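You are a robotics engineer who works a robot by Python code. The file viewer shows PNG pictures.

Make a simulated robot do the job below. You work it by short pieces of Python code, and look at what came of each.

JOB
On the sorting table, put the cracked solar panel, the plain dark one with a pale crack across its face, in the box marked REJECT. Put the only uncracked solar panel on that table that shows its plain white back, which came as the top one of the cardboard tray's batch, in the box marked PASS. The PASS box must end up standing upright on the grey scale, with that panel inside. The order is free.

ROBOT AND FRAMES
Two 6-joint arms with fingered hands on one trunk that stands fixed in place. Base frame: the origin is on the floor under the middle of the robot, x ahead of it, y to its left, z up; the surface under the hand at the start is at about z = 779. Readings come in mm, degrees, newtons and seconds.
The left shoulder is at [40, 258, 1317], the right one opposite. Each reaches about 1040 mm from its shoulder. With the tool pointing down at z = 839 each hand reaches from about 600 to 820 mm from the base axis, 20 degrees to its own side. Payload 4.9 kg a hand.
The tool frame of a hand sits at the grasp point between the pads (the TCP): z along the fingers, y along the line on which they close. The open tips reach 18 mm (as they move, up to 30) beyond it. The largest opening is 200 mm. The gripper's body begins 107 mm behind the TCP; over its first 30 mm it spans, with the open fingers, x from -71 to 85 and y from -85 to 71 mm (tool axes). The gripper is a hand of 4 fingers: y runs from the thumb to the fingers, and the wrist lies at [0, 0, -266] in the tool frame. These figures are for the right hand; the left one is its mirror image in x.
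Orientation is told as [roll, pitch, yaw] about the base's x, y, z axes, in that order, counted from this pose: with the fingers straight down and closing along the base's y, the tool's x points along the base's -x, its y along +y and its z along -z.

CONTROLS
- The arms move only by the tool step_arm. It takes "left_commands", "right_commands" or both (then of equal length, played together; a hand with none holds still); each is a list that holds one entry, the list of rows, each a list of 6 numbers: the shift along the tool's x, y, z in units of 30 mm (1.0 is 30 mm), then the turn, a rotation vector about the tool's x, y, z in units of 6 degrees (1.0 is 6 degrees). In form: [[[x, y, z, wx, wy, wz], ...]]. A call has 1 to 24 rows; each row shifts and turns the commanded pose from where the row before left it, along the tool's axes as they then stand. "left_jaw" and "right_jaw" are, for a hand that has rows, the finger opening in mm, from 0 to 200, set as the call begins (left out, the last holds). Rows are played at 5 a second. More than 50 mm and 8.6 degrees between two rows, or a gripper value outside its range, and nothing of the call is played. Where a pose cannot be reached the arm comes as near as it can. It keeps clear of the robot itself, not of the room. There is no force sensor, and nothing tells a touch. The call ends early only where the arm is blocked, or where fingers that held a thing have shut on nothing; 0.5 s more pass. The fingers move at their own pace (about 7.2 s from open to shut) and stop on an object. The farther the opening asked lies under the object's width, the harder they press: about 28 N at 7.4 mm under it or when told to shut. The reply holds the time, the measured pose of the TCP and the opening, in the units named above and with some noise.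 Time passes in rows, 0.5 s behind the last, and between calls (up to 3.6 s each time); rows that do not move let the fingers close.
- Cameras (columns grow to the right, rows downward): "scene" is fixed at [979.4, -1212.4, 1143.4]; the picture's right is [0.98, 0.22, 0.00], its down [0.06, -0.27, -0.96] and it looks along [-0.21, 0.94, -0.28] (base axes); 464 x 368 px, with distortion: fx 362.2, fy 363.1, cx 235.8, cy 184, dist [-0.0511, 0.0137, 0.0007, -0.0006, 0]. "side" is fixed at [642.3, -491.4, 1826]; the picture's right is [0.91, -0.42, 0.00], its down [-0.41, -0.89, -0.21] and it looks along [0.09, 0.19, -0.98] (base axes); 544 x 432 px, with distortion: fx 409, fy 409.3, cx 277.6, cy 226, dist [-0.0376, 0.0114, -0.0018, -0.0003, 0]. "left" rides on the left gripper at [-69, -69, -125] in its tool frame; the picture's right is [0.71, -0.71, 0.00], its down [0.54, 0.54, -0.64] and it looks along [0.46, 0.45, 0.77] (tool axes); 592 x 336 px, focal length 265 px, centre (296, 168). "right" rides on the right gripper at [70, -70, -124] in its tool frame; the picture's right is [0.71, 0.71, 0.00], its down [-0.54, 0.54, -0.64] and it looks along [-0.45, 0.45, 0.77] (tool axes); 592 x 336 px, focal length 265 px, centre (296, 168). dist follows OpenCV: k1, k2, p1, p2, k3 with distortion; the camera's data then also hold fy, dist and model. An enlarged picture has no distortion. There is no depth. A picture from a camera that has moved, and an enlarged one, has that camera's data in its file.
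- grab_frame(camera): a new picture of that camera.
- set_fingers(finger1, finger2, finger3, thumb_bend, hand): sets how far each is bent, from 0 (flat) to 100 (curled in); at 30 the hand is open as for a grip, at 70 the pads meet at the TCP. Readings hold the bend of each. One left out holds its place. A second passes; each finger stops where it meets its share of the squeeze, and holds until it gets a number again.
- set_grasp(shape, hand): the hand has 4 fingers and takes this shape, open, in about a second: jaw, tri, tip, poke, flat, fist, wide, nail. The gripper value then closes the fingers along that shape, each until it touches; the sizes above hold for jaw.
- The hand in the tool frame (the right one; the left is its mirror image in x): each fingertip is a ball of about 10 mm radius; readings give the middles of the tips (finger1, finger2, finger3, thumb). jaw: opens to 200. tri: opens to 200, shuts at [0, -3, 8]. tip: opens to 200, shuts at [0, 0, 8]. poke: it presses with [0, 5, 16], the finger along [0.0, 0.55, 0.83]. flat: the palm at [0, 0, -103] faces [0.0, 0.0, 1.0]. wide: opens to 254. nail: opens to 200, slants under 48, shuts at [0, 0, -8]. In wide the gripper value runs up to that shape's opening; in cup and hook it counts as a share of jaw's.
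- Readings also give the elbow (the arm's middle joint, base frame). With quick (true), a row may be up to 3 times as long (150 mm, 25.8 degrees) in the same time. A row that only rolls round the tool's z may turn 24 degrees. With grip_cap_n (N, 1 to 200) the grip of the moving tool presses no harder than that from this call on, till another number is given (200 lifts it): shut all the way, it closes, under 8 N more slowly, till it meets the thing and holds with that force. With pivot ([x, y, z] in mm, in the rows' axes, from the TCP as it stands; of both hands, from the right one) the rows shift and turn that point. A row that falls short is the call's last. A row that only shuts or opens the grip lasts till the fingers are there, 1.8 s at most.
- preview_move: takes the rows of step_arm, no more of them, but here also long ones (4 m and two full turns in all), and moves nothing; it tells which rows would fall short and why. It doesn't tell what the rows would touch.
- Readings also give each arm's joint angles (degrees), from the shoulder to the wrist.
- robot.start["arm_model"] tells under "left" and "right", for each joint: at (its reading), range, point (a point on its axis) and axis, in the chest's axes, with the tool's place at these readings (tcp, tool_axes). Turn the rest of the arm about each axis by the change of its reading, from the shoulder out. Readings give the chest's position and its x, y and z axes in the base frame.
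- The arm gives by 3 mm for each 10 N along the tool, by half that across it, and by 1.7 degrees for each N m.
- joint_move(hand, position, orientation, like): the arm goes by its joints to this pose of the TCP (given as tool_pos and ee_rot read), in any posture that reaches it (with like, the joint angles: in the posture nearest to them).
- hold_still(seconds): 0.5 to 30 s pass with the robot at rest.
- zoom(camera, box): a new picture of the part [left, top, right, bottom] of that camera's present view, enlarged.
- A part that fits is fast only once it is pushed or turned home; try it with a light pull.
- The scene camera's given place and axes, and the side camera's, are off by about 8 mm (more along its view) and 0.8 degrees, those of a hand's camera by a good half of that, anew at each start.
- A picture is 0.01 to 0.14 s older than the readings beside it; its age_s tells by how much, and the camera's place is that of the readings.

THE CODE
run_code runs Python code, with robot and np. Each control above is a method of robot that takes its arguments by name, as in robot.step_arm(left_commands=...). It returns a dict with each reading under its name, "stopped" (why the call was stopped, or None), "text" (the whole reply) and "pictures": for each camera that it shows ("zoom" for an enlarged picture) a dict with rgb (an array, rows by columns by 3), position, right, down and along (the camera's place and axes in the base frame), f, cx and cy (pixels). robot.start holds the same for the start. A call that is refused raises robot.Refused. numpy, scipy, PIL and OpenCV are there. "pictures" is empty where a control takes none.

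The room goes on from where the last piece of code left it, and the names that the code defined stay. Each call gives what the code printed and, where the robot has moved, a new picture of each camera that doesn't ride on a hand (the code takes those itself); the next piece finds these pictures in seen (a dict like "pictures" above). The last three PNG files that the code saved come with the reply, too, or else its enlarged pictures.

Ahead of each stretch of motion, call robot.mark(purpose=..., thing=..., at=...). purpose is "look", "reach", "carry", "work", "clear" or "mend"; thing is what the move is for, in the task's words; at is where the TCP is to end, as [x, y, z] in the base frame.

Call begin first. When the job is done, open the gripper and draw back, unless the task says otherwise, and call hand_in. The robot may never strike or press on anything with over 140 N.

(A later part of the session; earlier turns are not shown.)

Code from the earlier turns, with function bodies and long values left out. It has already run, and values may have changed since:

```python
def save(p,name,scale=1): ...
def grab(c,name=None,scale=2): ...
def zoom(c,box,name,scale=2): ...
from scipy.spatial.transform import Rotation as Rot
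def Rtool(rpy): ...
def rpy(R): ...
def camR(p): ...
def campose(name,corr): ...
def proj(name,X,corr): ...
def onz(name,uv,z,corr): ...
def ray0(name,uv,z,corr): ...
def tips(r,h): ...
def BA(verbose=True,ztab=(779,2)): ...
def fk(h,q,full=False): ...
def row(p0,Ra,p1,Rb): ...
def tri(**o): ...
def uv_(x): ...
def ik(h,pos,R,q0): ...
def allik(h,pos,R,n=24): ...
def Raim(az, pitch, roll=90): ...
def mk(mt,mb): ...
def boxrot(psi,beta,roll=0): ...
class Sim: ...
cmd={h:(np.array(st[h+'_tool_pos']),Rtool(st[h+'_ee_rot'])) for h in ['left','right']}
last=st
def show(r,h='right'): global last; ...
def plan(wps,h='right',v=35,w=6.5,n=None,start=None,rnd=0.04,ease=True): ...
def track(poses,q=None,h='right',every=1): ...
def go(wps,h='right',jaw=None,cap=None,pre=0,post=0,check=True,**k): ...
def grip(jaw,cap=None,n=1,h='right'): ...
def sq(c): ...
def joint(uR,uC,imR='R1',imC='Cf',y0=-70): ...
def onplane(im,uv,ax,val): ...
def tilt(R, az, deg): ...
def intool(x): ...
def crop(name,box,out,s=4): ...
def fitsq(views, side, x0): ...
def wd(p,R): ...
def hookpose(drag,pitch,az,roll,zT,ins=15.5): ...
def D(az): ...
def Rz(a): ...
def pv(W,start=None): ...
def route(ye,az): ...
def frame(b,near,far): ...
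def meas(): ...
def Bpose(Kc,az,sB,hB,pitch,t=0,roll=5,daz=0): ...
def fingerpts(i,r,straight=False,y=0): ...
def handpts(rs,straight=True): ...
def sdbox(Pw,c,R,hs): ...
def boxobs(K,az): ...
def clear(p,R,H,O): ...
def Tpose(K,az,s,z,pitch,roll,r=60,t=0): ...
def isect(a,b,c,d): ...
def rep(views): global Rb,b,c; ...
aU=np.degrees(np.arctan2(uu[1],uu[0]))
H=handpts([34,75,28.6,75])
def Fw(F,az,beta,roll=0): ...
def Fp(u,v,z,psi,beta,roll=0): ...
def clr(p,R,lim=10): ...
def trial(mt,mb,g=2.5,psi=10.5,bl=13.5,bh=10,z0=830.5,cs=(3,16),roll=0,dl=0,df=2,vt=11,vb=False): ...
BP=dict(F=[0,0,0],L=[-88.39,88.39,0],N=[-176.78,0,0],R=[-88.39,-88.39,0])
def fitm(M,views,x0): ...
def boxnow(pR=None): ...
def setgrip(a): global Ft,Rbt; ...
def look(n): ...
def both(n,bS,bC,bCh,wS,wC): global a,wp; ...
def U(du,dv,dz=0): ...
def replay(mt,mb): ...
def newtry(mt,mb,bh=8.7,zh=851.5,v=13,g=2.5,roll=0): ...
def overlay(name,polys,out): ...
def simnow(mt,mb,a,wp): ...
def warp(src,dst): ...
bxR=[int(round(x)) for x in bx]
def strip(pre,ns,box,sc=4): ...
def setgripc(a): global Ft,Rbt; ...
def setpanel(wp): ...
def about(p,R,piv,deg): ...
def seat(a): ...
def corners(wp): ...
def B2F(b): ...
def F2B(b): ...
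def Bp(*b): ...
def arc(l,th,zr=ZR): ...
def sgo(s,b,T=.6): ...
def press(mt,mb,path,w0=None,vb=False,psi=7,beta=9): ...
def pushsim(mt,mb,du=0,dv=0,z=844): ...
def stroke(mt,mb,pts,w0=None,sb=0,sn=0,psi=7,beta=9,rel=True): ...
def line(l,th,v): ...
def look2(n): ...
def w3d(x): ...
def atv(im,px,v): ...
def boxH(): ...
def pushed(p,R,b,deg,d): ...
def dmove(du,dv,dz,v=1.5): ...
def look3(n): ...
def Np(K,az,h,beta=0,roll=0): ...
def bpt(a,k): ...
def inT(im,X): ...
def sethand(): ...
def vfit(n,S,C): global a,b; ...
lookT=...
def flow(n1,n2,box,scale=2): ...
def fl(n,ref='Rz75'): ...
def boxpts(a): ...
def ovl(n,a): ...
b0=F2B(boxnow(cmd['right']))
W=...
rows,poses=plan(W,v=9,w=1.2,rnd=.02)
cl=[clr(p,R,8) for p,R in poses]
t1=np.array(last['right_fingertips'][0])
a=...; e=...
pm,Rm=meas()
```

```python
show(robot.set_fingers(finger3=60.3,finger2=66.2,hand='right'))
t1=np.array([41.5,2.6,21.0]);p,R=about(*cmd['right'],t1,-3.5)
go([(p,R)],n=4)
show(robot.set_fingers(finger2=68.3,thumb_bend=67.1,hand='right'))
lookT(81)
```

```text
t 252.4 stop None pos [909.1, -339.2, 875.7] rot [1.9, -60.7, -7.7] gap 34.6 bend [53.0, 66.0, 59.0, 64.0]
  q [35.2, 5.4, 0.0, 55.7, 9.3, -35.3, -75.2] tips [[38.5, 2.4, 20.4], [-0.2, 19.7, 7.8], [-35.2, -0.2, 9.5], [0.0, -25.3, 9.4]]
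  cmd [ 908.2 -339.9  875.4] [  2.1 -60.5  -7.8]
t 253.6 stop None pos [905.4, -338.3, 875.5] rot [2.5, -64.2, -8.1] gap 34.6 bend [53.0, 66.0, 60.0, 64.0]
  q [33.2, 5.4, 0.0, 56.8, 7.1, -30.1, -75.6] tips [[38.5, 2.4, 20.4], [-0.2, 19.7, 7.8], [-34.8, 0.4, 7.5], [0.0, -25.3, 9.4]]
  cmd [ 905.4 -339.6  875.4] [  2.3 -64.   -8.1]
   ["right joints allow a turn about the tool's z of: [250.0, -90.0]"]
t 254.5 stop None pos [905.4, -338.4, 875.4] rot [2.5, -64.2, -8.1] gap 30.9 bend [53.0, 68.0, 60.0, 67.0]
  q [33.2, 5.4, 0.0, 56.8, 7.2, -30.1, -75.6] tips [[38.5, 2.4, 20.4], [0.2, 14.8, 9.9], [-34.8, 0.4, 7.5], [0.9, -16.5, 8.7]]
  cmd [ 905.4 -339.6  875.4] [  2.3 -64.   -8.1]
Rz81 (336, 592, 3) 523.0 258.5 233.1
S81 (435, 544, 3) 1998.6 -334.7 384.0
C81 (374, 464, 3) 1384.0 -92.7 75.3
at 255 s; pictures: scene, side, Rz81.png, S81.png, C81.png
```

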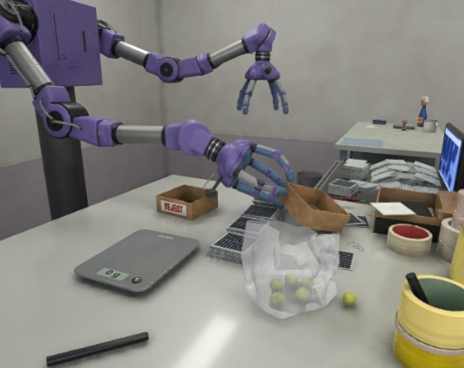

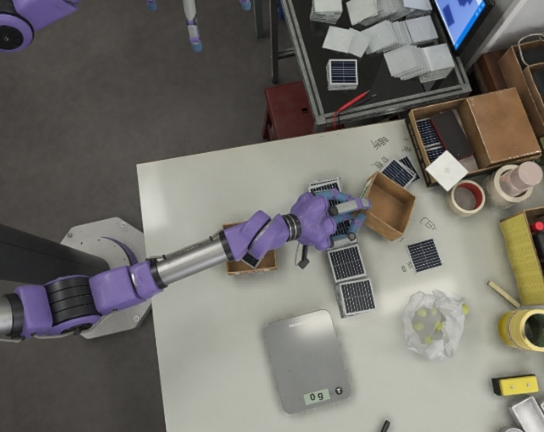

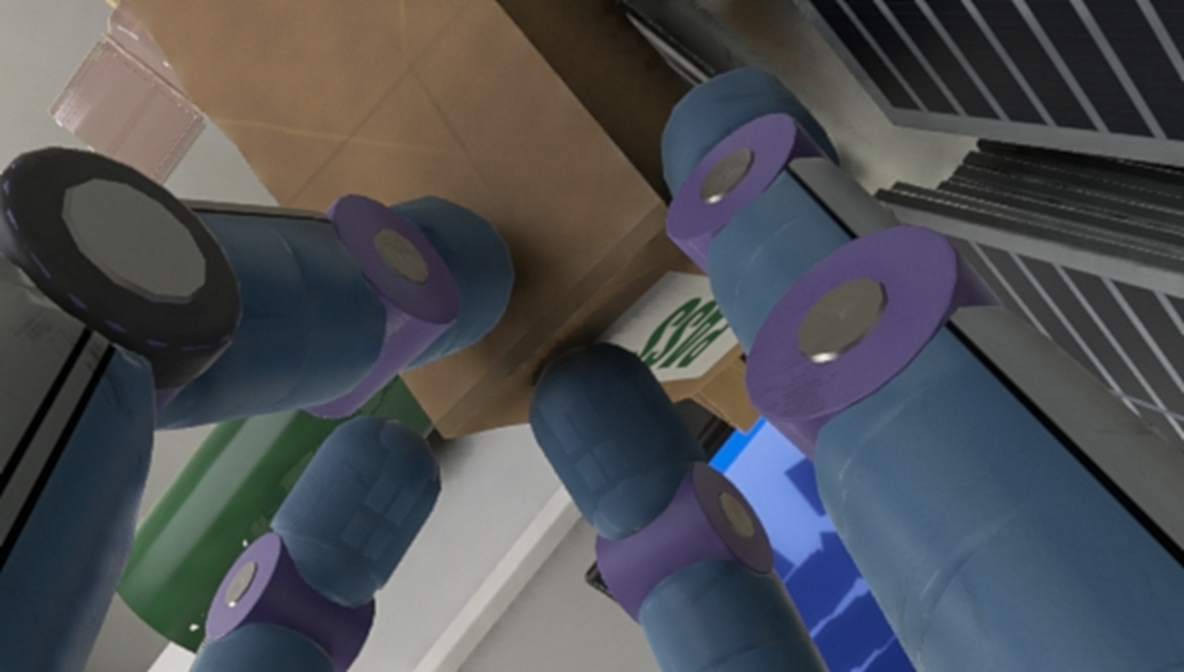

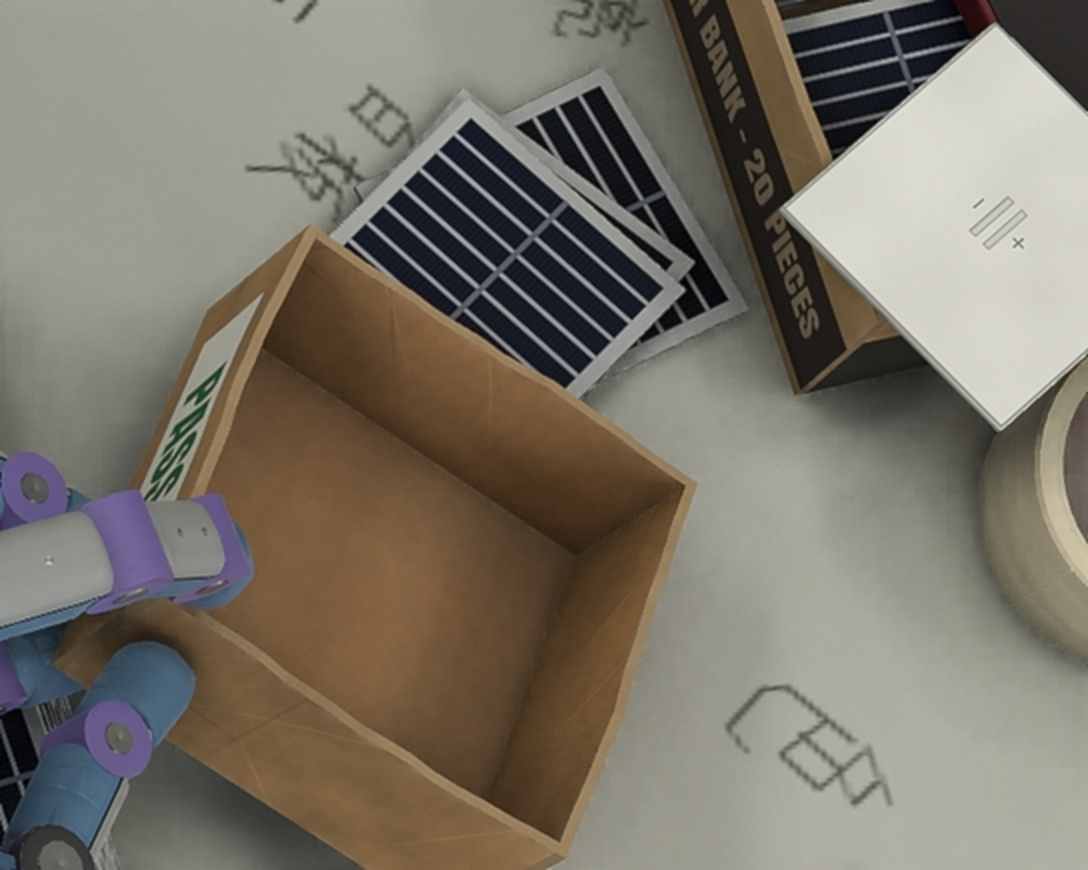

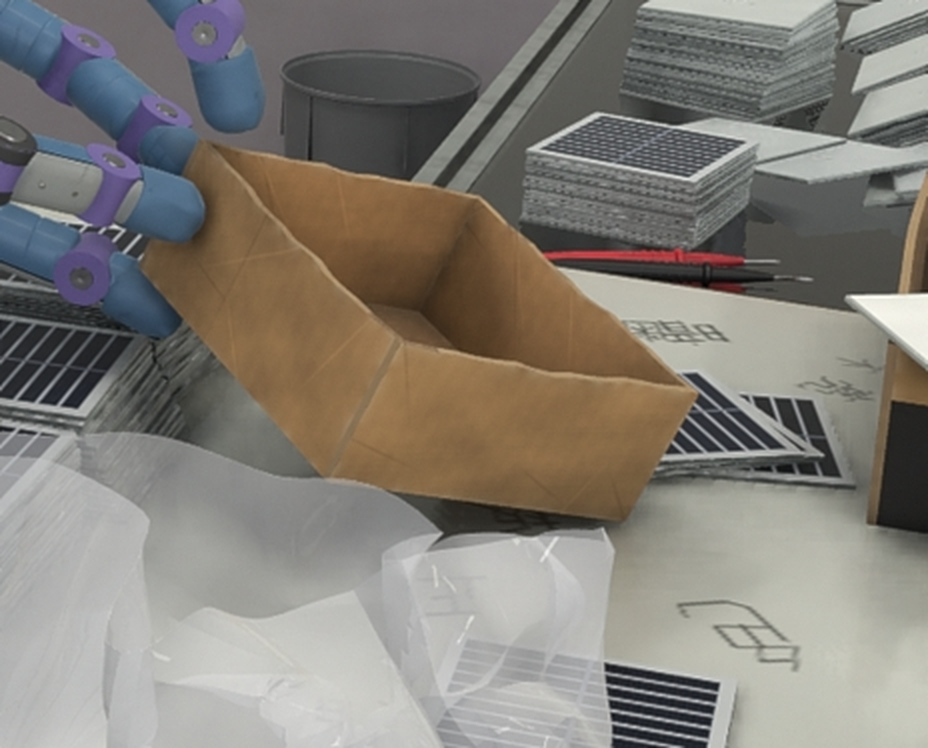

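```python
a,e=fitm(BP,{'S81':dict(F=(697,484),L=(311,225),Lb=(206,315),Nb=(54,664),R=(564,852)),'C81':dict(F=(698,393),L=(480,196),R=(401,341),N=(203,139),Fb=(623,521),Nb=(140,268))},a);print(a,e,F2B(a));seat(a)
def rel(a):
    pm,Rm=meas();print('N,Nb in tool',[Rm.T@(bpt(a,k)-pm) for k in ('N','Nb')],'yaw,-rho,roll',Rot.from_matrix(np.array([[0,0,1],[0,1,0],[-1,0,0.]])@Rm.T@Rot.from_euler('ZYX',[a[3]+aU,a[4],a[5]],degrees=True).as_matrix()).as_euler('ZYX',degrees=True))
rel(a)
zoom('scene',[268,166,312,210],'Cg81');ovl('Cg81',a);ovl('Rz81',a)
```

```text
[-52.5 -27.5 824.1   2.8  22.   -3.2] 4.0 [-71.  -31.2 777.8   2.8  22.   -3.2]
[array([  9.4,   4.6, -59. ]), array([  0.8,  14.4, -19.5]), array([ 1.5, -1.8, 14.8]), array([  1.3, -16.8, -21.8])] side gaps [np.float64(-0.3590629820171394), np.float64(0.9732139798270918)]
N,Nb in tool [array([-19.9,   1.5,   7. ]), array([29.9, -1.2, 10.2])] yaw,-rho,roll [-3.2 -3.8 -2.9]
Cg81 (374, 464, 3) 3082.2 -230.2 152.9
at 255 s; pictures: Cg81.png, Cg81o.png, Rz81o.png
```

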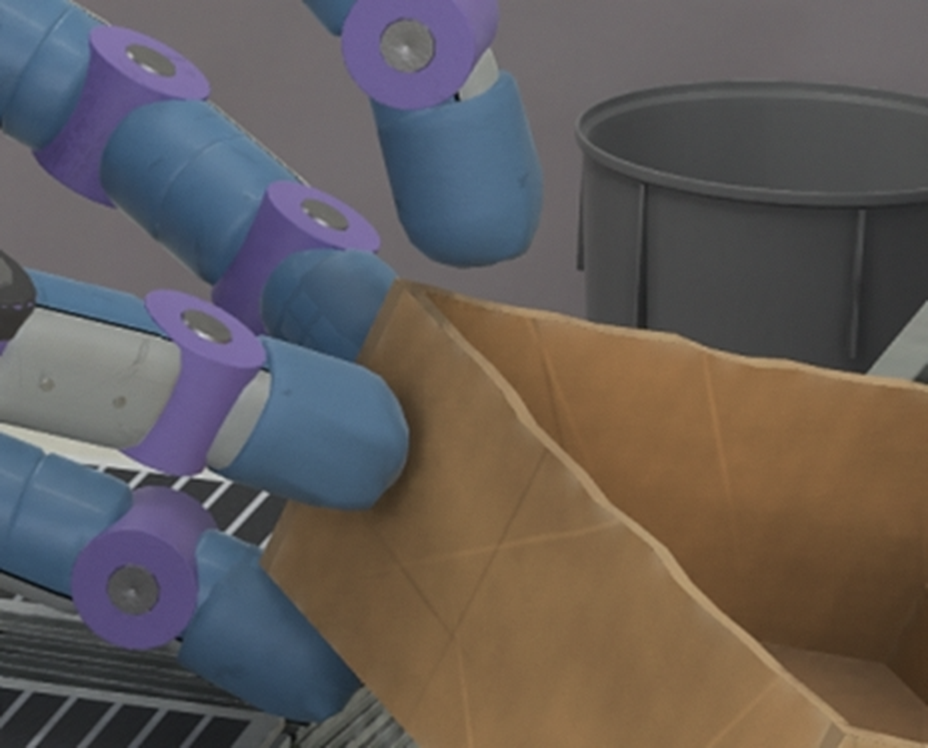

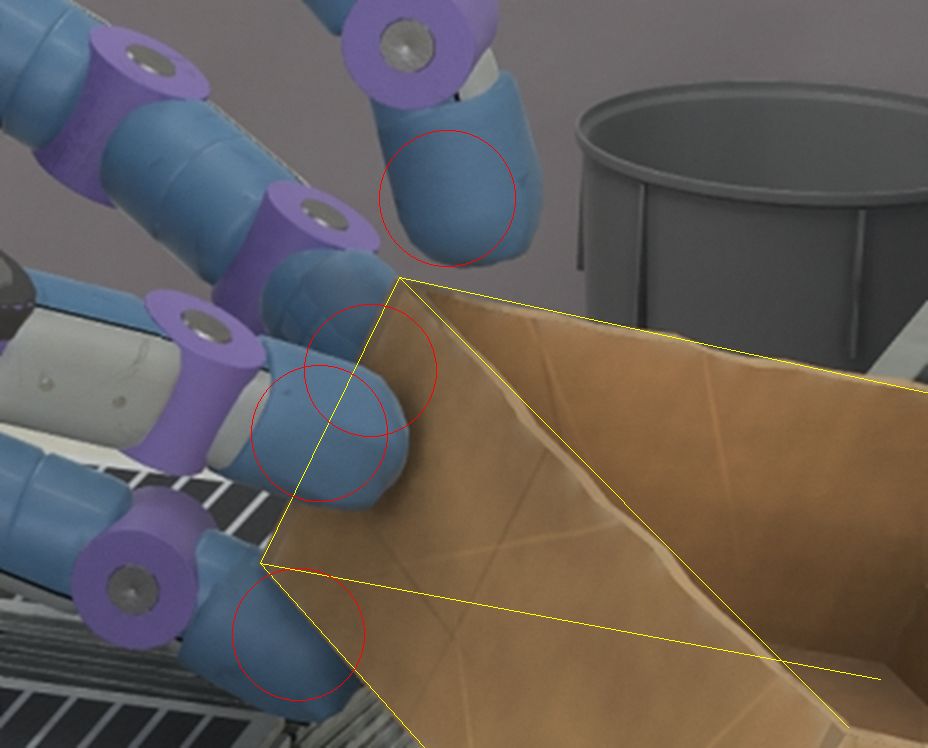

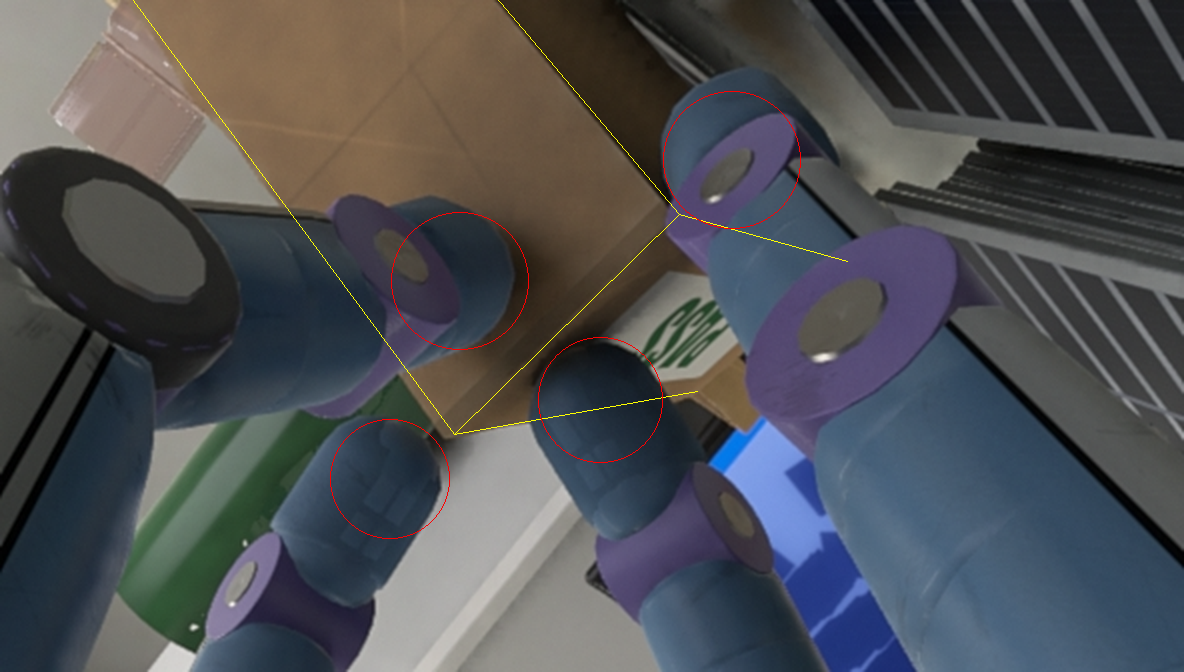

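```python
show(robot.set_fingers(finger3=66.5,hand='right'));show(robot.hold_still(seconds=.6));zoom('right',bxR,'Rz82a')
t3=last['right_fingertips'][2];t1=last['right_fingertips'][0]
if t3[0]<-21.5 and t1[0]>40.5 and t3[2]>6:
    show(robot.set_fingers(finger2=63.5,thumb_bend=62.5,hand='right'));show(robot.hold_still(seconds=.5))
lookT(82)
```

```text
t 255.8 stop None pos [905.4, -338.4, 875.6] rot [2.5, -64.2, -8.1] gap 33.6 bend [52.0, 68.0, 64.0, 67.0]
  q [33.2, 5.4, 0.0, 56.8, 7.1, -30.0, -75.6] tips [[41.7, 3.3, 21.0], [0.2, 14.8, 9.9], [-23.8, 0.0, 10.6], [0.9, -16.5, 8.7]]
  cmd [ 905.4 -339.6  875.4] [  2.3 -64.   -8.1]
t 256.4 stop None pos [905.4, -338.4, 875.2] rot [2.6, -64.1, -8.0] gap 35.0 bend [52.0, 68.0, 66.0, 67.0]
  q [33.2, 5.4, 0.0, 56.8, 7.2, -30.1, -75.6] tips [[43.9, 2.7, 20.7], [0.2, 14.8, 9.9], [-20.1, 0.4, 8.7], [0.9, -16.5, 8.7]]
  cmd [ 905.4 -339.6  875.4] [  2.3 -64.   -8.1]
Rz82a (336, 592, 3) 523.0 258.5 233.1
Rz82 (336, 592, 3) 523.0 258.5 233.1
S82 (435, 544, 3) 1998.6 -334.7 384.0
C82 (374, 464, 3) 1384.0 -92.7 75.3
at 256 s; pictures: scene, side, Rz82.png, S82.png, C82.png
```

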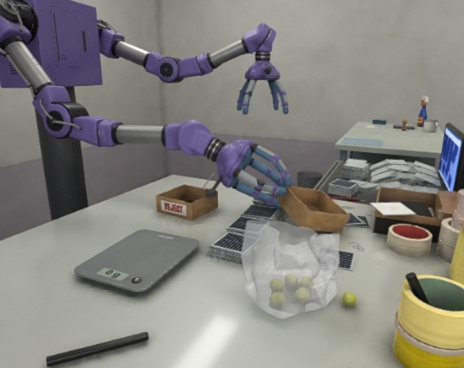

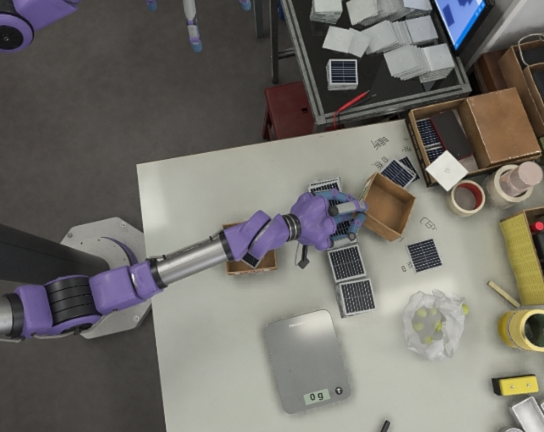

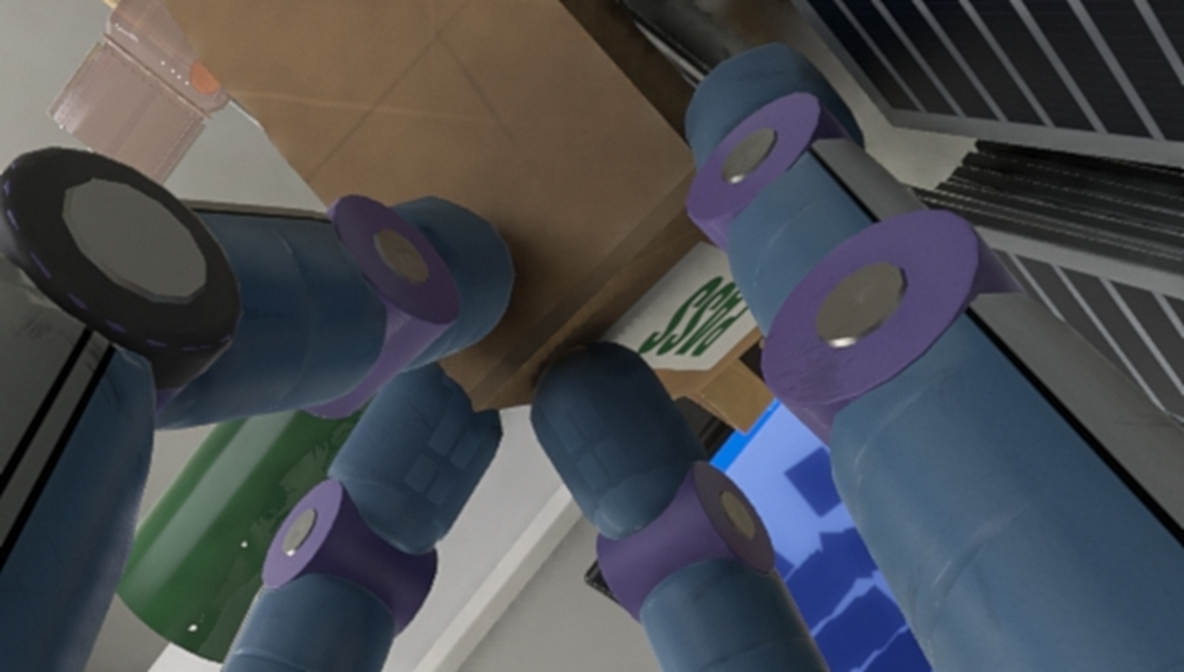

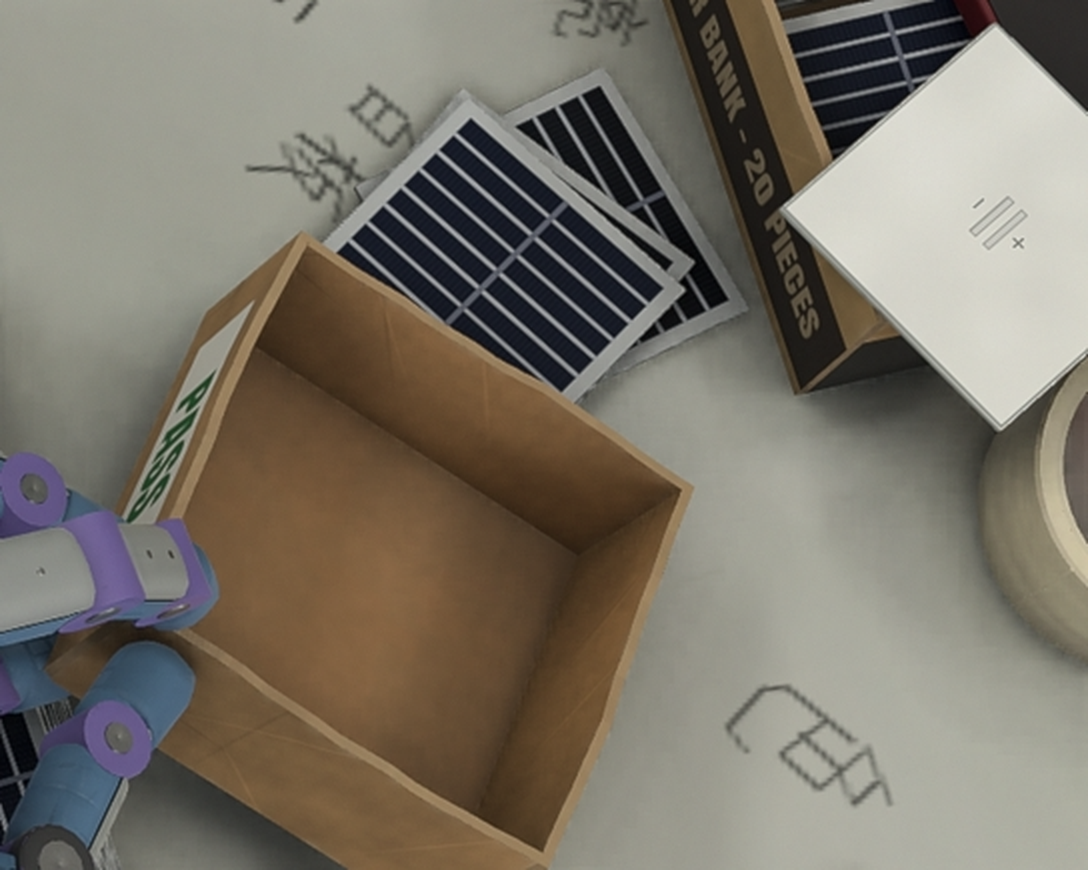

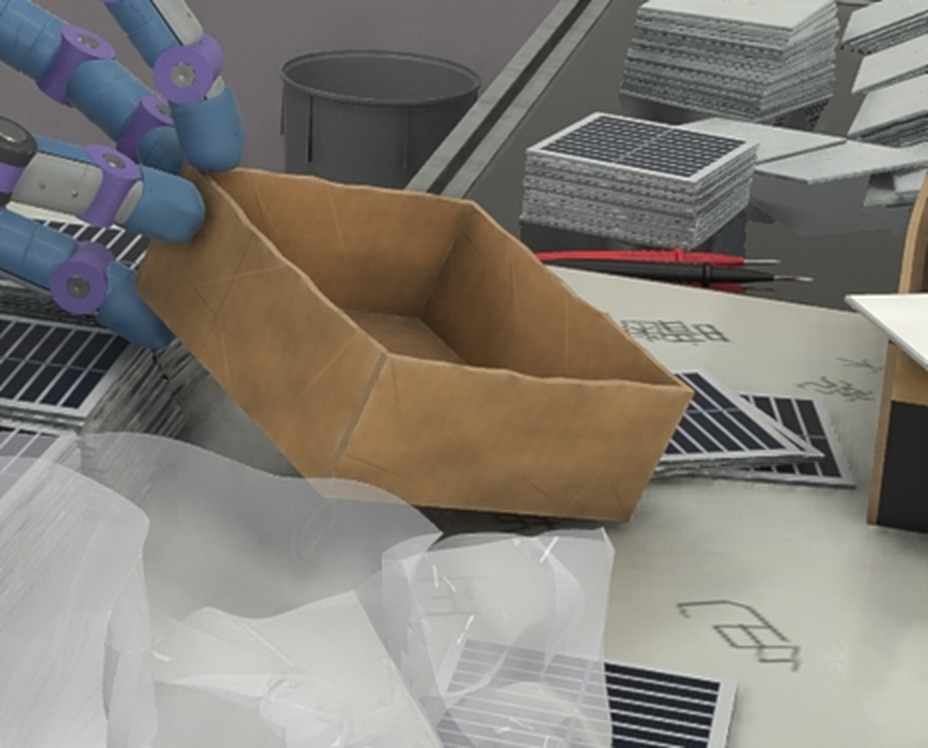

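```python
show(robot.set_fingers(finger2=64.3,thumb_bend=63.6,hand='right'));show(robot.hold_still(seconds=.5))
lookT(83);zoom('scene',[268,166,312,210],'Cg83')
print(flow('Rz82','Rz83',(380,10,500,130)),flow('Rz82','Rz83',(270,495,345,575)),flow('Rz82','Rz83',(715,105,800,190)))
```

```text
t 257.2 stop None pos [905.4, -338.4, 875.3] rot [2.6, -64.1, -8.0] gap 40.7 bend [52.0, 65.0, 66.0, 63.0]
  q [33.2, 5.4, 0.0, 56.8, 7.2, -30.1, -75.6] tips [[45.1, 2.9, 21.7], [-0.5, 21.3, 9.0], [-21.8, 0.7, 7.1], [0.3, -27.8, 8.8]]
  cmd [ 905.4 -339.6  875.4] [  2.3 -64.   -8.1]
t 257.7 stop None pos [905.4, -338.4, 875.3] rot [2.6, -64.1, -8.0] gap 40.8 bend [52.0, 65.0, 66.0, 63.0]
  q [33.2, 5.4, 0.0, 56.8, 7.2, -30.1, -75.6] tips [[45.1, 2.9, 21.7], [-0.5, 21.3, 9.0], [-21.2, -0.6, 6.9], [0.3, -27.8, 8.8]]
  cmd [ 905.4 -339.6  875.4] [  2.3 -64.   -8.1]
Rz83 (336, 592, 3) 523.0 258.5 233.1
S83 (435, 544, 3) 1998.6 -334.7 384.0
C83 (374, 464, 3) 1384.0 -92.7 75.3
Cg83 (374, 464, 3) 3082.2 -230.2 152.9
(array([-6.8,  1.7]), 0.902) (array([-10.7,  10. ]), 0.995) (array([ 15.8, -13.8]), 0.948)
at 258 s; pictures: scene, side, S83.png, C83.png, Cg83.png
```

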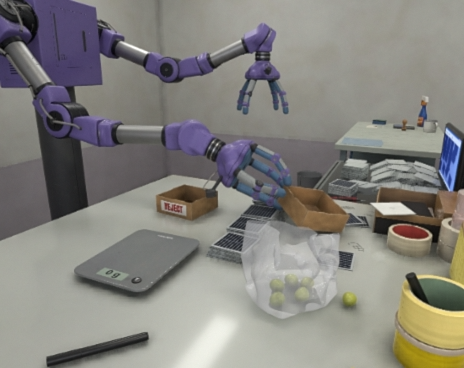

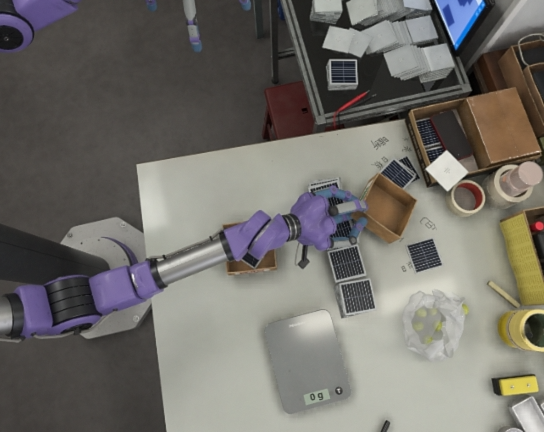

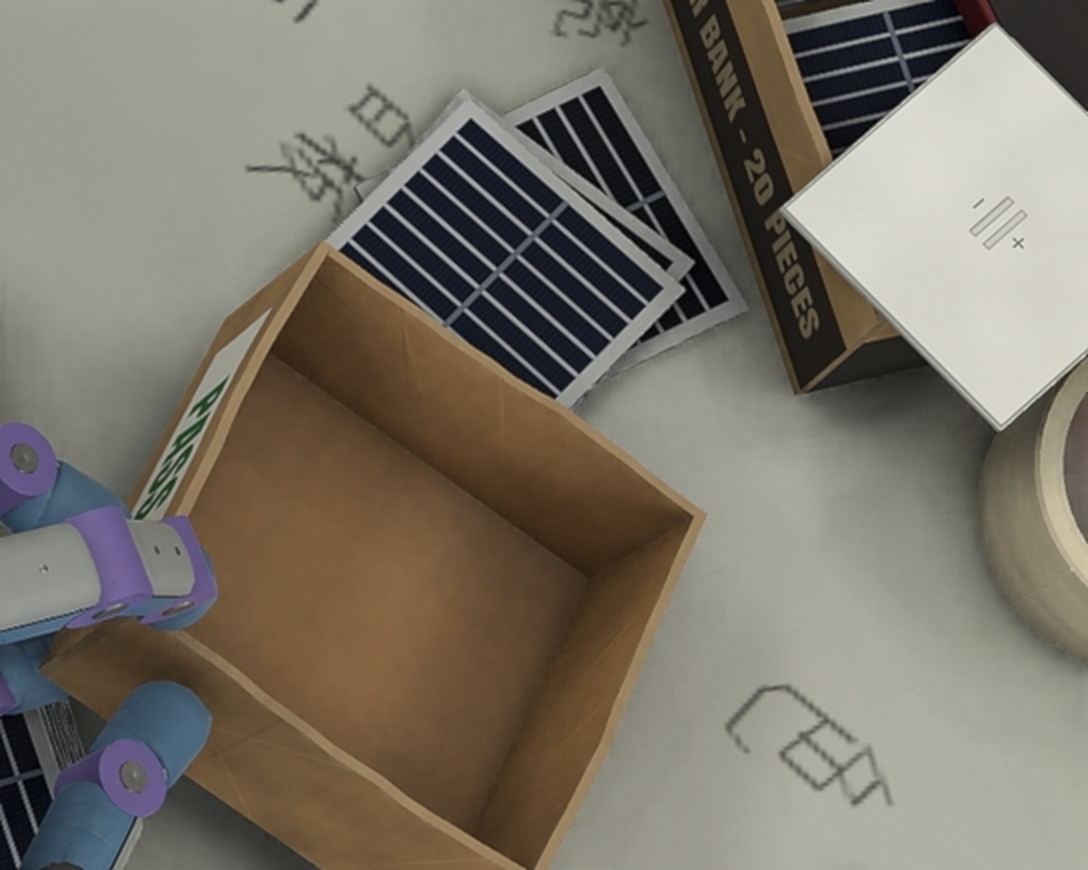

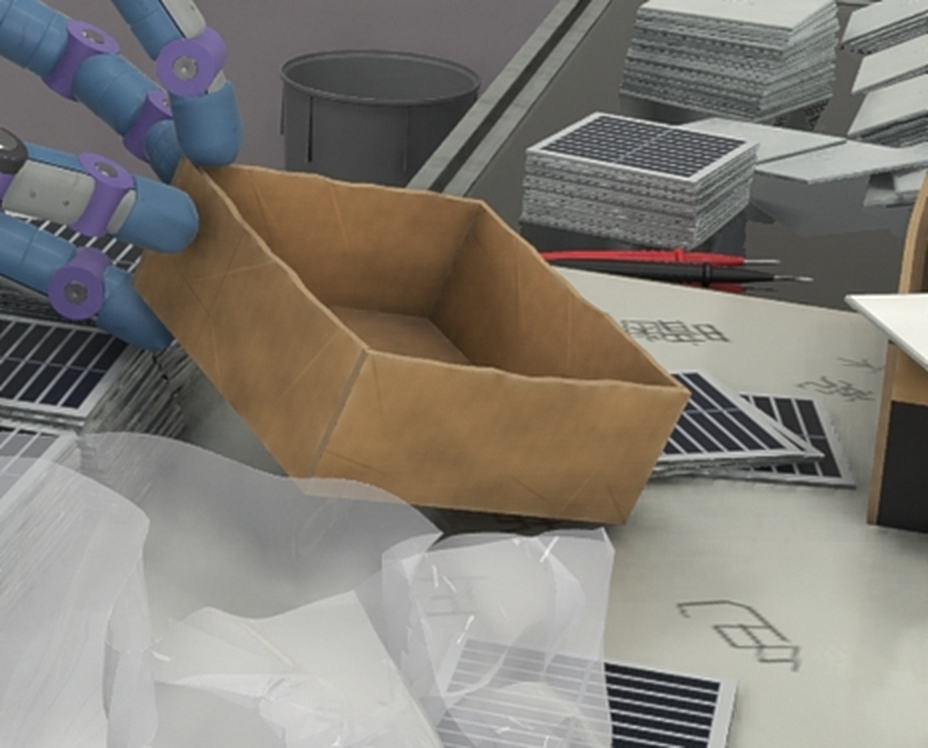

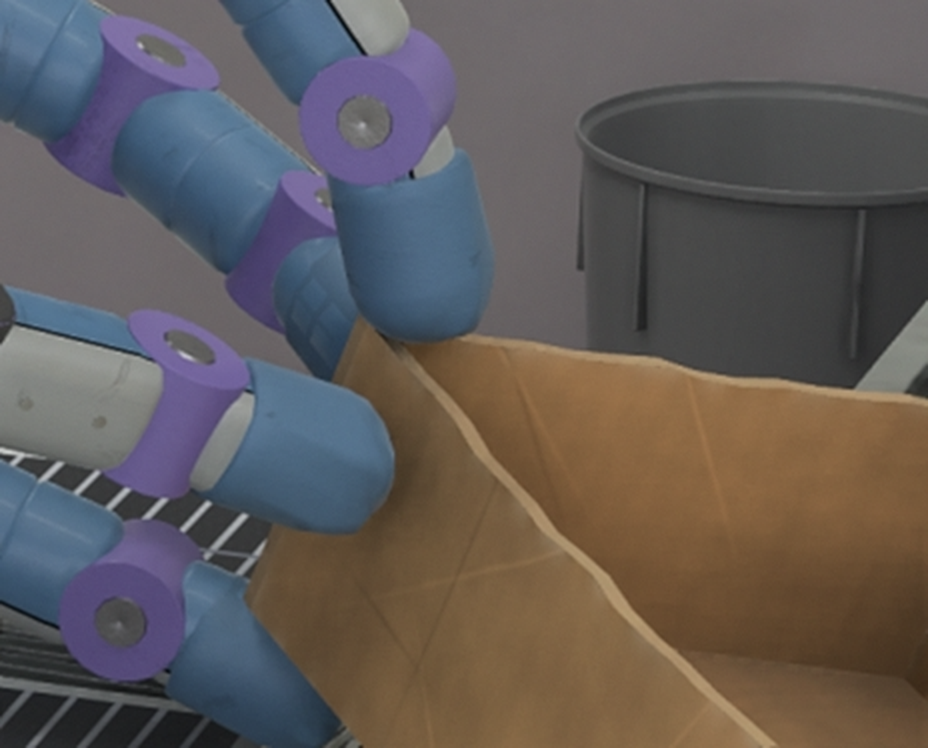

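```python
a,e=fitm(BP,{'S83':dict(F=(708,515),L=(325,241),Lb=(223,327),Nb=(42,667)),'C83':dict(F=(691,393),L=(483,200),R=(366,346),N=(184,157),Fb=(624,524),Nb=(132,281))},a);print(a,e,F2B(a));seat(a);rel(a)
Rb_=Rot.from_euler('ZYX',[a[3]+aU,a[4],a[5]],degrees=True).as_matrix();T_=[(x-bpt(a,'N'))@Rb_ for x in tips(last,'right')]
if 1<T_[2][0]<8 and T_[0][0]>abs(T_[0][1])+2:
    show(robot.set_fingers(finger3=71,hand='right'));show(robot.hold_still(seconds=.8))
    lookT(84);zoom('scene',[268,168,312,212],'Cg84')
```

```text
[-53.9 -37.6 828.   -0.3  18.9  -2.6] 5.3 [-70.  -39.8 780.8  -0.3  18.9  -2.6]
[array([  9.5,   5.1, -59.9]), array([  0.5,  21.2, -12.6]), array([ 3.3, -1.1,  7.6]), array([  5.6, -27.6, -14.8])] side gaps [np.float64(4.66256486996194), np.float64(5.5420345287448995)]
N,Nb in tool [array([-13.3,   0.6,   4.6]), array([36.4, -0.8, 10.6])] yaw,-rho,roll [-6.3 -7.  -0.9]
t 258.6 stop None pos [905.4, -338.4, 875.4] rot [2.5, -64.2, -8.0] gap 40.5 bend [51.0, 65.0, 66.0, 63.0]
  q [33.2, 5.4, 0.0, 56.8, 7.2, -30.1, -75.6] tips [[45.1, 2.9, 21.7], [-0.5, 21.3, 9.0], [-19.2, -0.4, 9.2], [0.3, -27.8, 8.8]]
  cmd [ 905.4 -339.6  875.4] [  2.3 -64.   -8.1]
t 259.4 stop None pos [905.4, -338.4, 875.3] rot [2.5, -64.2, -8.0] gap 40.1 bend [52.0, 65.0, 66.0, 63.0]
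  q [33.2, 5.4, 0.0, 56.8, 7.2, -30.1, -75.6] tips [[43.7, 2.8, 21.3], [-0.5, 21.3, 9.0], [-19.3, 0.1, 9.0], [0.3, -27.8, 8.8]]
  cmd [ 905.4 -339.6  875.4] [  2.3 -64.   -8.1]
Rz84 (336, 592, 3) 523.0 258.5 233.1
S84 (435, 544, 3) 1998.6 -334.7 384.0
C84 (374, 464, 3) 1384.0 -92.7 75.3
Cg84 (374, 464, 3) 3076.3 -229.4 136.0
at 259 s; pictures: scene, side, S84.png, C84.png, Cg84.png
```

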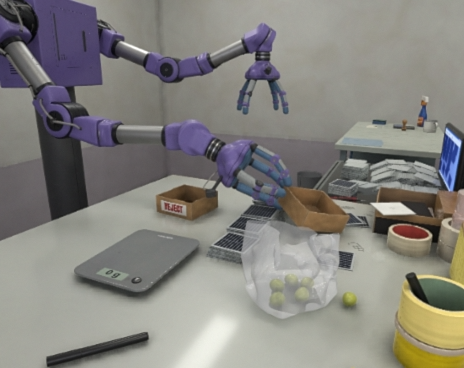

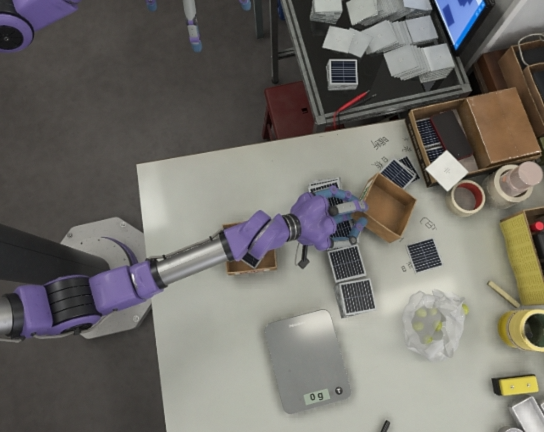

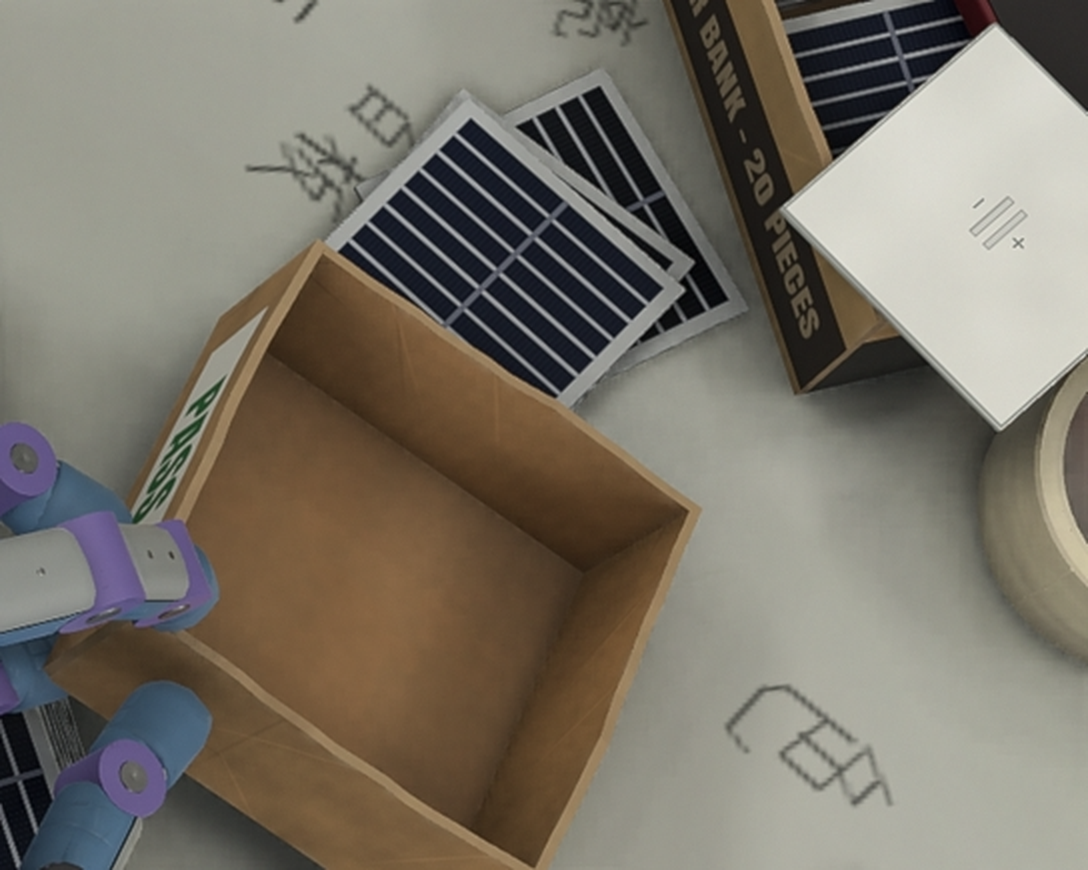

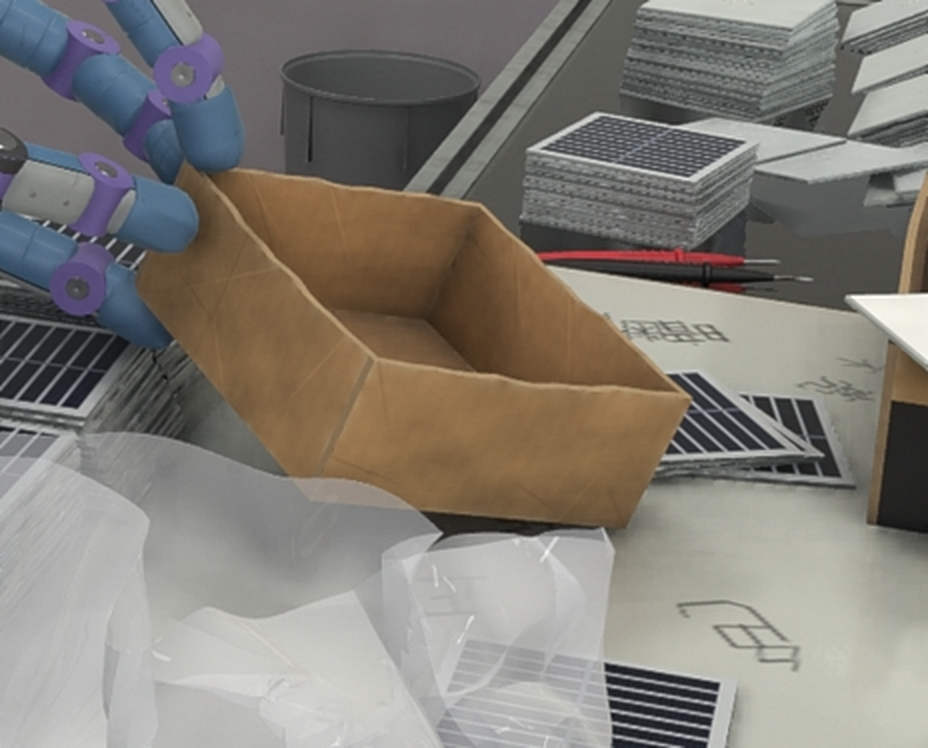

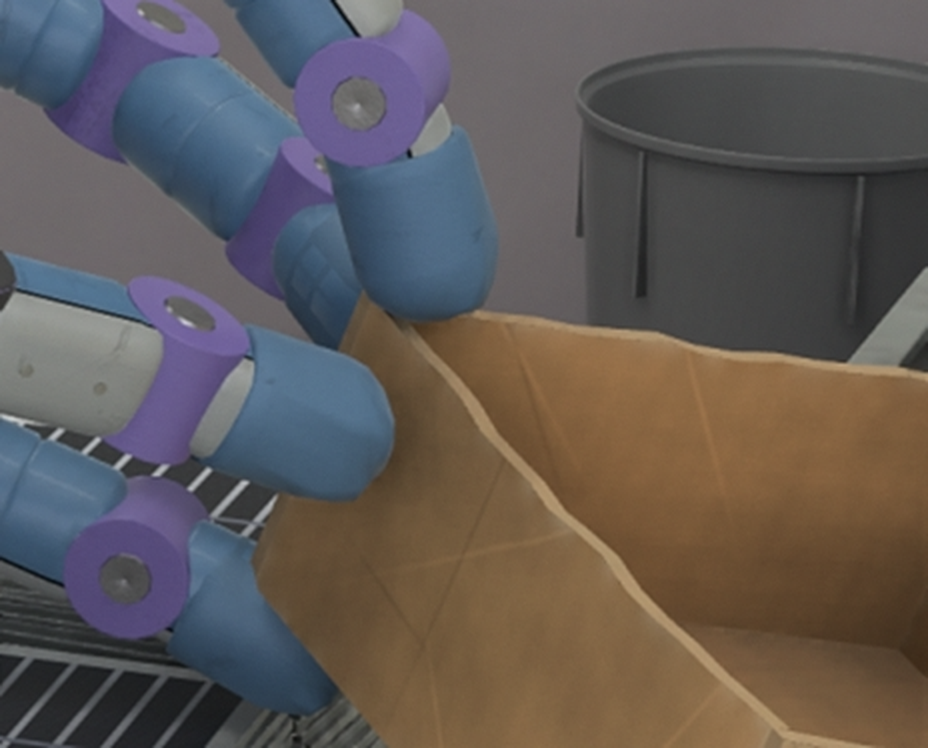

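```python
a,e=fitm(BP,{'S84':dict(F=(703,510),L=(319,239),Lb=(217,322),Nb=(46,668),R=(535,872)),'C84':dict(F=(692,399),L=(480,203),R=(374,356),N=(187,163),Fb=(626,528),Nb=(136,284))},a);print(a,e,F2B(a));seat(a);rel(a)
setgripc(a);sethand()
wp=np.array([37.7,17.7,842.5,-17.8,0,0])
for be in (15,16,17,18):
  for q in [(-5,31,835),(-5,31,845),(-8,13,845),(-8,13,835)]:
    p,R=Fp(*q,1,be,-2);print(be,q,round(wd(p,R),1),clr(p,R,8))
```

```text
[-53.4 -34.2 824.8   0.5  19.3  -2.3] 8.9 [-69.9 -36.4 777.6   0.5  19.3  -2.3]
[array([  8.3,   3.7, -56.7]), array([ -0.6,  20.2, -10.9]), array([ 3.5, -1.3,  7.2]), array([  3.7, -28.7, -13.1])] side gaps [np.float64(4.679143686378691), np.float64(7.666041181419608)]
N,Nb in tool [array([-11.8,   1.5,   6.5]), array([37.9,  0.1, 12. ])] yaw,-rho,roll [-5.4 -6.5 -1. ]
Ft [-32.2 -13.1 181.2]
15 (-5, 31, 835) 760.1 {'q/box': 2.9, 's1/f1': 6.5, 'tray/box': 5.0, 'panel/box': 2.8}
15 (-5, 31, 845) 755.5 {'tray/box': 6.2, 'panel/box': -1.0}
15 (-8, 13, 845) 750.0 {'panel/box': 3.2}
15 (-8, 13, 835) 754.6 {'q/box': 5.1, 's1/f1': 5.5, 'panel/box': 5.7}
16 (-5, 31, 835) 758.8 {'q/box': 3.1, 'tray/box': 5.0, 'panel/box': 2.7}
16 (-5, 31, 845) 754.4 {'tray/box': 6.2, 'panel/box': -1.0}
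16 (-8, 13, 845) 748.9 {'panel/box': 3.2}
16 (-8, 13, 835) 753.3 {'q/box': 5.5, 'panel/box': 5.7}
17 (-5, 31, 835) 757.8 {'q/box': 3.3, 'tray/box': 5.0, 'panel/box': 2.5}
17 (-5, 31, 845) 753.5 {'tray/box': 6.3, 'panel/box': -1.0}
17 (-8, 13, 845) 747.9 {'panel/box': 3.3}
17 (-8, 13, 835) 752.3 {'q/box': 6.0, 'panel/box': 5.7}
18 (-5, 31, 835) 757.0 {'q/box': 3.6, 'tray/box': 5.0, 'panel/box': 2.3}
18 (-5, 31, 845) 752.8 {'tray/box': 6.4, 'panel/box': -1.1}
18 (-8, 13, 845) 747.2 {'panel/box': 3.3}
18 (-8, 13, 835) 751.5 {'q/box': 6.5, 'panel/box': 5.7}
at 259 s; pictures: none, as the robot has not moved
```

```python
a,e=fitm(BP,{'S84':dict(F=(703,510),L=(319,239),Lb=(217,322),Nb=(46,668)),'C84':dict(F=(692,399),L=(480,203),R=(374,356),N=(187,163),Fb=(626,528),Nb=(136,284))},a);print(a,e,F2B(a));setgripc(a)
w0=wp.copy();w0[2]=841.25
def piv(mt,mb,du,dv,zl,dvv=-17,duu=-4,beta=15):
    s=simnow(mt,mb,[-5+du,31.5+dv,835,1,beta,0],w0);L=[]
    L.append(s.go(T=.8,z=zl));L.append(s.go(T=1.5,u=-5+du+duu,v=31.5+dv+dvv));L.append(s.go(T=.8,z=834))
    return np.array(L)
for mt,mb in [(.22,.22),(.3,.3),(.6,.25),(.6,.6)]:
    for du,dv,zl in [(0,0,842),(0,0,845),(-3,0,843),(0,3,843),(0,-3,843),(2,0,843)]:
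        L=piv(mt,mb,du,dv,zl);print(mt,mb,(du,dv,zl),L[0],L[2][[0,1,3]])
```

```text
[-53.3 -34.7 825.    0.8  19.4  -1.9] 6.6 [-69.9 -36.6 777.8   0.8  19.4  -1.9]
Ft [-32.4 -13.6 181.2]
0.22 0.22 (0, 0, 842) [ 37.8  17.6 843.2 -17.8   2.6 -39.2 -18.5 -12.1] [36.1  8.8 -8.6]
0.22 0.22 (0, 0, 845) [ 37.9  17.6 844.7 -17.7   3.9 -39.5 -18.8 -10.7] [36.3  8.8 -8.7]
0.22 0.22 (-3, 0, 843) [ 37.8  17.6 843.5 -17.8   3.8 -41.4 -20.6 -12.3] [36.   8.7 -8.5]
0.22 0.22 (0, 3, 843) [ 37.8  17.8 843.6 -17.8   4.5 -41.3 -16.6 -11.6] [36.1  9.2 -8.8]
0.22 0.22 (0, -3, 843) [ 37.8  17.5 843.9 -17.8   4.3 -37.2 -20.7 -11.9] [36.   8.6 -8.4]
0.22 0.22 (2, 0, 843) [ 37.8  17.6 843.8 -17.7   3.  -37.9 -17.3 -11.3] [36.2  8.7 -8.6]
0.3 0.3 (0, 0, 842) [ 37.8  17.6 843.2 -17.8   2.6 -39.2 -18.5 -12.1] [35.9  8.9 -8.7]
0.3 0.3 (0, 0, 845) [ 37.9  17.6 844.7 -17.7   3.9 -39.5 -18.8 -10.7] [36.2  8.8 -8.7]
0.3 0.3 (-3, 0, 843) [ 37.8  17.6 843.5 -17.8   3.8 -41.4 -20.6 -12.3] [36.1  9.  -8.8]
0.3 0.3 (0, 3, 843) [ 37.8  17.8 843.6 -17.8   4.6 -41.3 -16.6 -11.6] [36.1  9.1 -8.7]
0.3 0.3 (0, -3, 843) [ 37.8  17.6 843.9 -17.8   4.3 -37.2 -20.7 -11.9] [36.1  9.  -8.8]
0.3 0.3 (2, 0, 843) [ 37.8  17.7 843.8 -17.7   3.  -37.9 -17.3 -11.3] [36.   8.8 -8.6]
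0.6 0.25 (0, 0, 842) [ 37.8  17.6 843.2 -17.8   2.6 -39.2 -18.5 -12.1] [35.6  8.9 -8.6]
0.6 0.25 (0, 0, 845) [ 37.9  17.6 844.7 -17.7   3.9 -39.5 -18.8 -10.7] [35.6  8.9 -8.6]
0.6 0.25 (-3, 0, 843) [ 37.8  17.6 843.5 -17.8   3.8 -41.4 -20.6 -12.3] [35.5  8.8 -8.4]
0.6 0.25 (0, 3, 843) [ 37.8  17.8 843.6 -17.8   4.5 -41.3 -16.6 -11.6] [35.9  9.2 -8.7]
0.6 0.25 (0, -3, 843) [ 37.8  17.6 843.9 -17.8   4.3 -37.2 -20.7 -11.9] [35.5  8.7 -8.3]
0.6 0.25 (2, 0, 843) [ 37.8  17.7 843.8 -17.7   3.  -37.9 -17.3 -11.3] [35.6  8.8 -8.6]
0.6 0.6 (0, 0, 842) [ 37.8  17.6 843.2 -17.8   2.6 -39.2 -18.5 -12.1] [35.8  8.9 -8.7]
0.6 0.6 (0, 0, 845) [ 37.9  17.6 844.7 -17.7   3.9 -39.5 -18.8 -10.7] [36.   8.9 -8.7]
0.6 0.6 (-3, 0, 843) [ 37.8  17.6 843.5 -17.8   3.8 -41.4 -20.6 -12.3] [36.1  9.1 -8.9]
0.6 0.6 (0, 3, 843) [ 37.8  17.7 843.6 -17.8   4.6 -41.3 -16.6 -11.6] [36.1  9.1 -8.6]
0.6 0.6 (0, -3, 843) [ 37.8  17.6 843.9 -17.9   4.3 -37.2 -20.7 -11.9] [36.1  9.1 -8.8]
0.6 0.6 (2, 0, 843) [ 37.8  17.7 843.8 -17.7   3.  -37.8 -17.3 -11.3] [35.8  8.8 -8.6]
at 259 s; pictures: none, as the robot has not moved
```

```python
W=[Fp(-52,-33,840,.8,18.5,-1.5),Fp(-42,10,842,1,17,-1),Fp(-36,31.5,839.5,1,16,-1),Fp(-26,31.5,837,1,16,-1)]
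rows,poses=plan(W,v=7,w=1,rnd=.03);cl=[clr(p,R,8) for p,R in poses];print(cl)
robot.mark(purpose="reach",thing="white-backed solar panel, with the PASS box corner",at=[float(x) for x in W[-1][0]])
go(W,v=7,w=1,rnd=.03);print(boxnow())
def look4(n): zoom('right',bxR,'Rz%d'%n);zoom('side',[362,130,482,226],'S%d'%n);zoom('scene',[325,180,420,256],'C%d'%n)
look4(85);print(flow('Rz84','Rz85',(380,10,500,130)))
```

```text
[{'q/box': 5.2, 's1/f1': 6.4, 's2/f1': 6.2, 'tab/box': 2.7}, {}, {}, {'s1/f1': 7.2}, {'s1/f1': 7.0}, {'s1/f1': 7.2}, {'s1/f1': 7.6}, {'s1/f1': 7.8}, {}, {'s1/f1': 7.5}, {'q/box': 7.9, 's1/f1': 6.6}, {'q/box': 7.1, 's1/f1': 5.8}, {'q/box': 5.9, 's1/f1': 5.7}, {'q/box': 4.7, 's1/f1': 5.7}, {'q/box': 4.1, 's1/f1': 5.2}]
t 262.9 stop None pos [943.6, -278.2, 877.1] rot [3.6, -67.4, -9.0] gap 40.1 bend [52.0, 65.0, 65.0, 63.0]
  q [40.4, -0.2, 0.0, 43.5, -12.0, -19.9, -65.2] tips [[43.7, 2.8, 21.3], [-0.5, 21.3, 9.0], [-19.3, 0.1, 9.0], [0.3, -27.8, 8.8]]
  cmd [ 942.7 -280.1  876.7] [  4.2 -67.5  -9.9]
   ["right joints allow a turn about the tool's z of: [240.0, -110.0]"]
[-25.6  34.5 837.2   1.3  16.1  -1.2]
Rz85 (336, 592, 3) 523.0 258.5 233.1
S85 (435, 544, 3) 1824.3 -377.2 432.8
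C85 (374, 464, 3) 1724.9 -426.6 23.0
(array([-1.2, -1. ]), 0.735)
at 263 s; pictures: scene, side, Rz85.png, S85.png, C85.png
```

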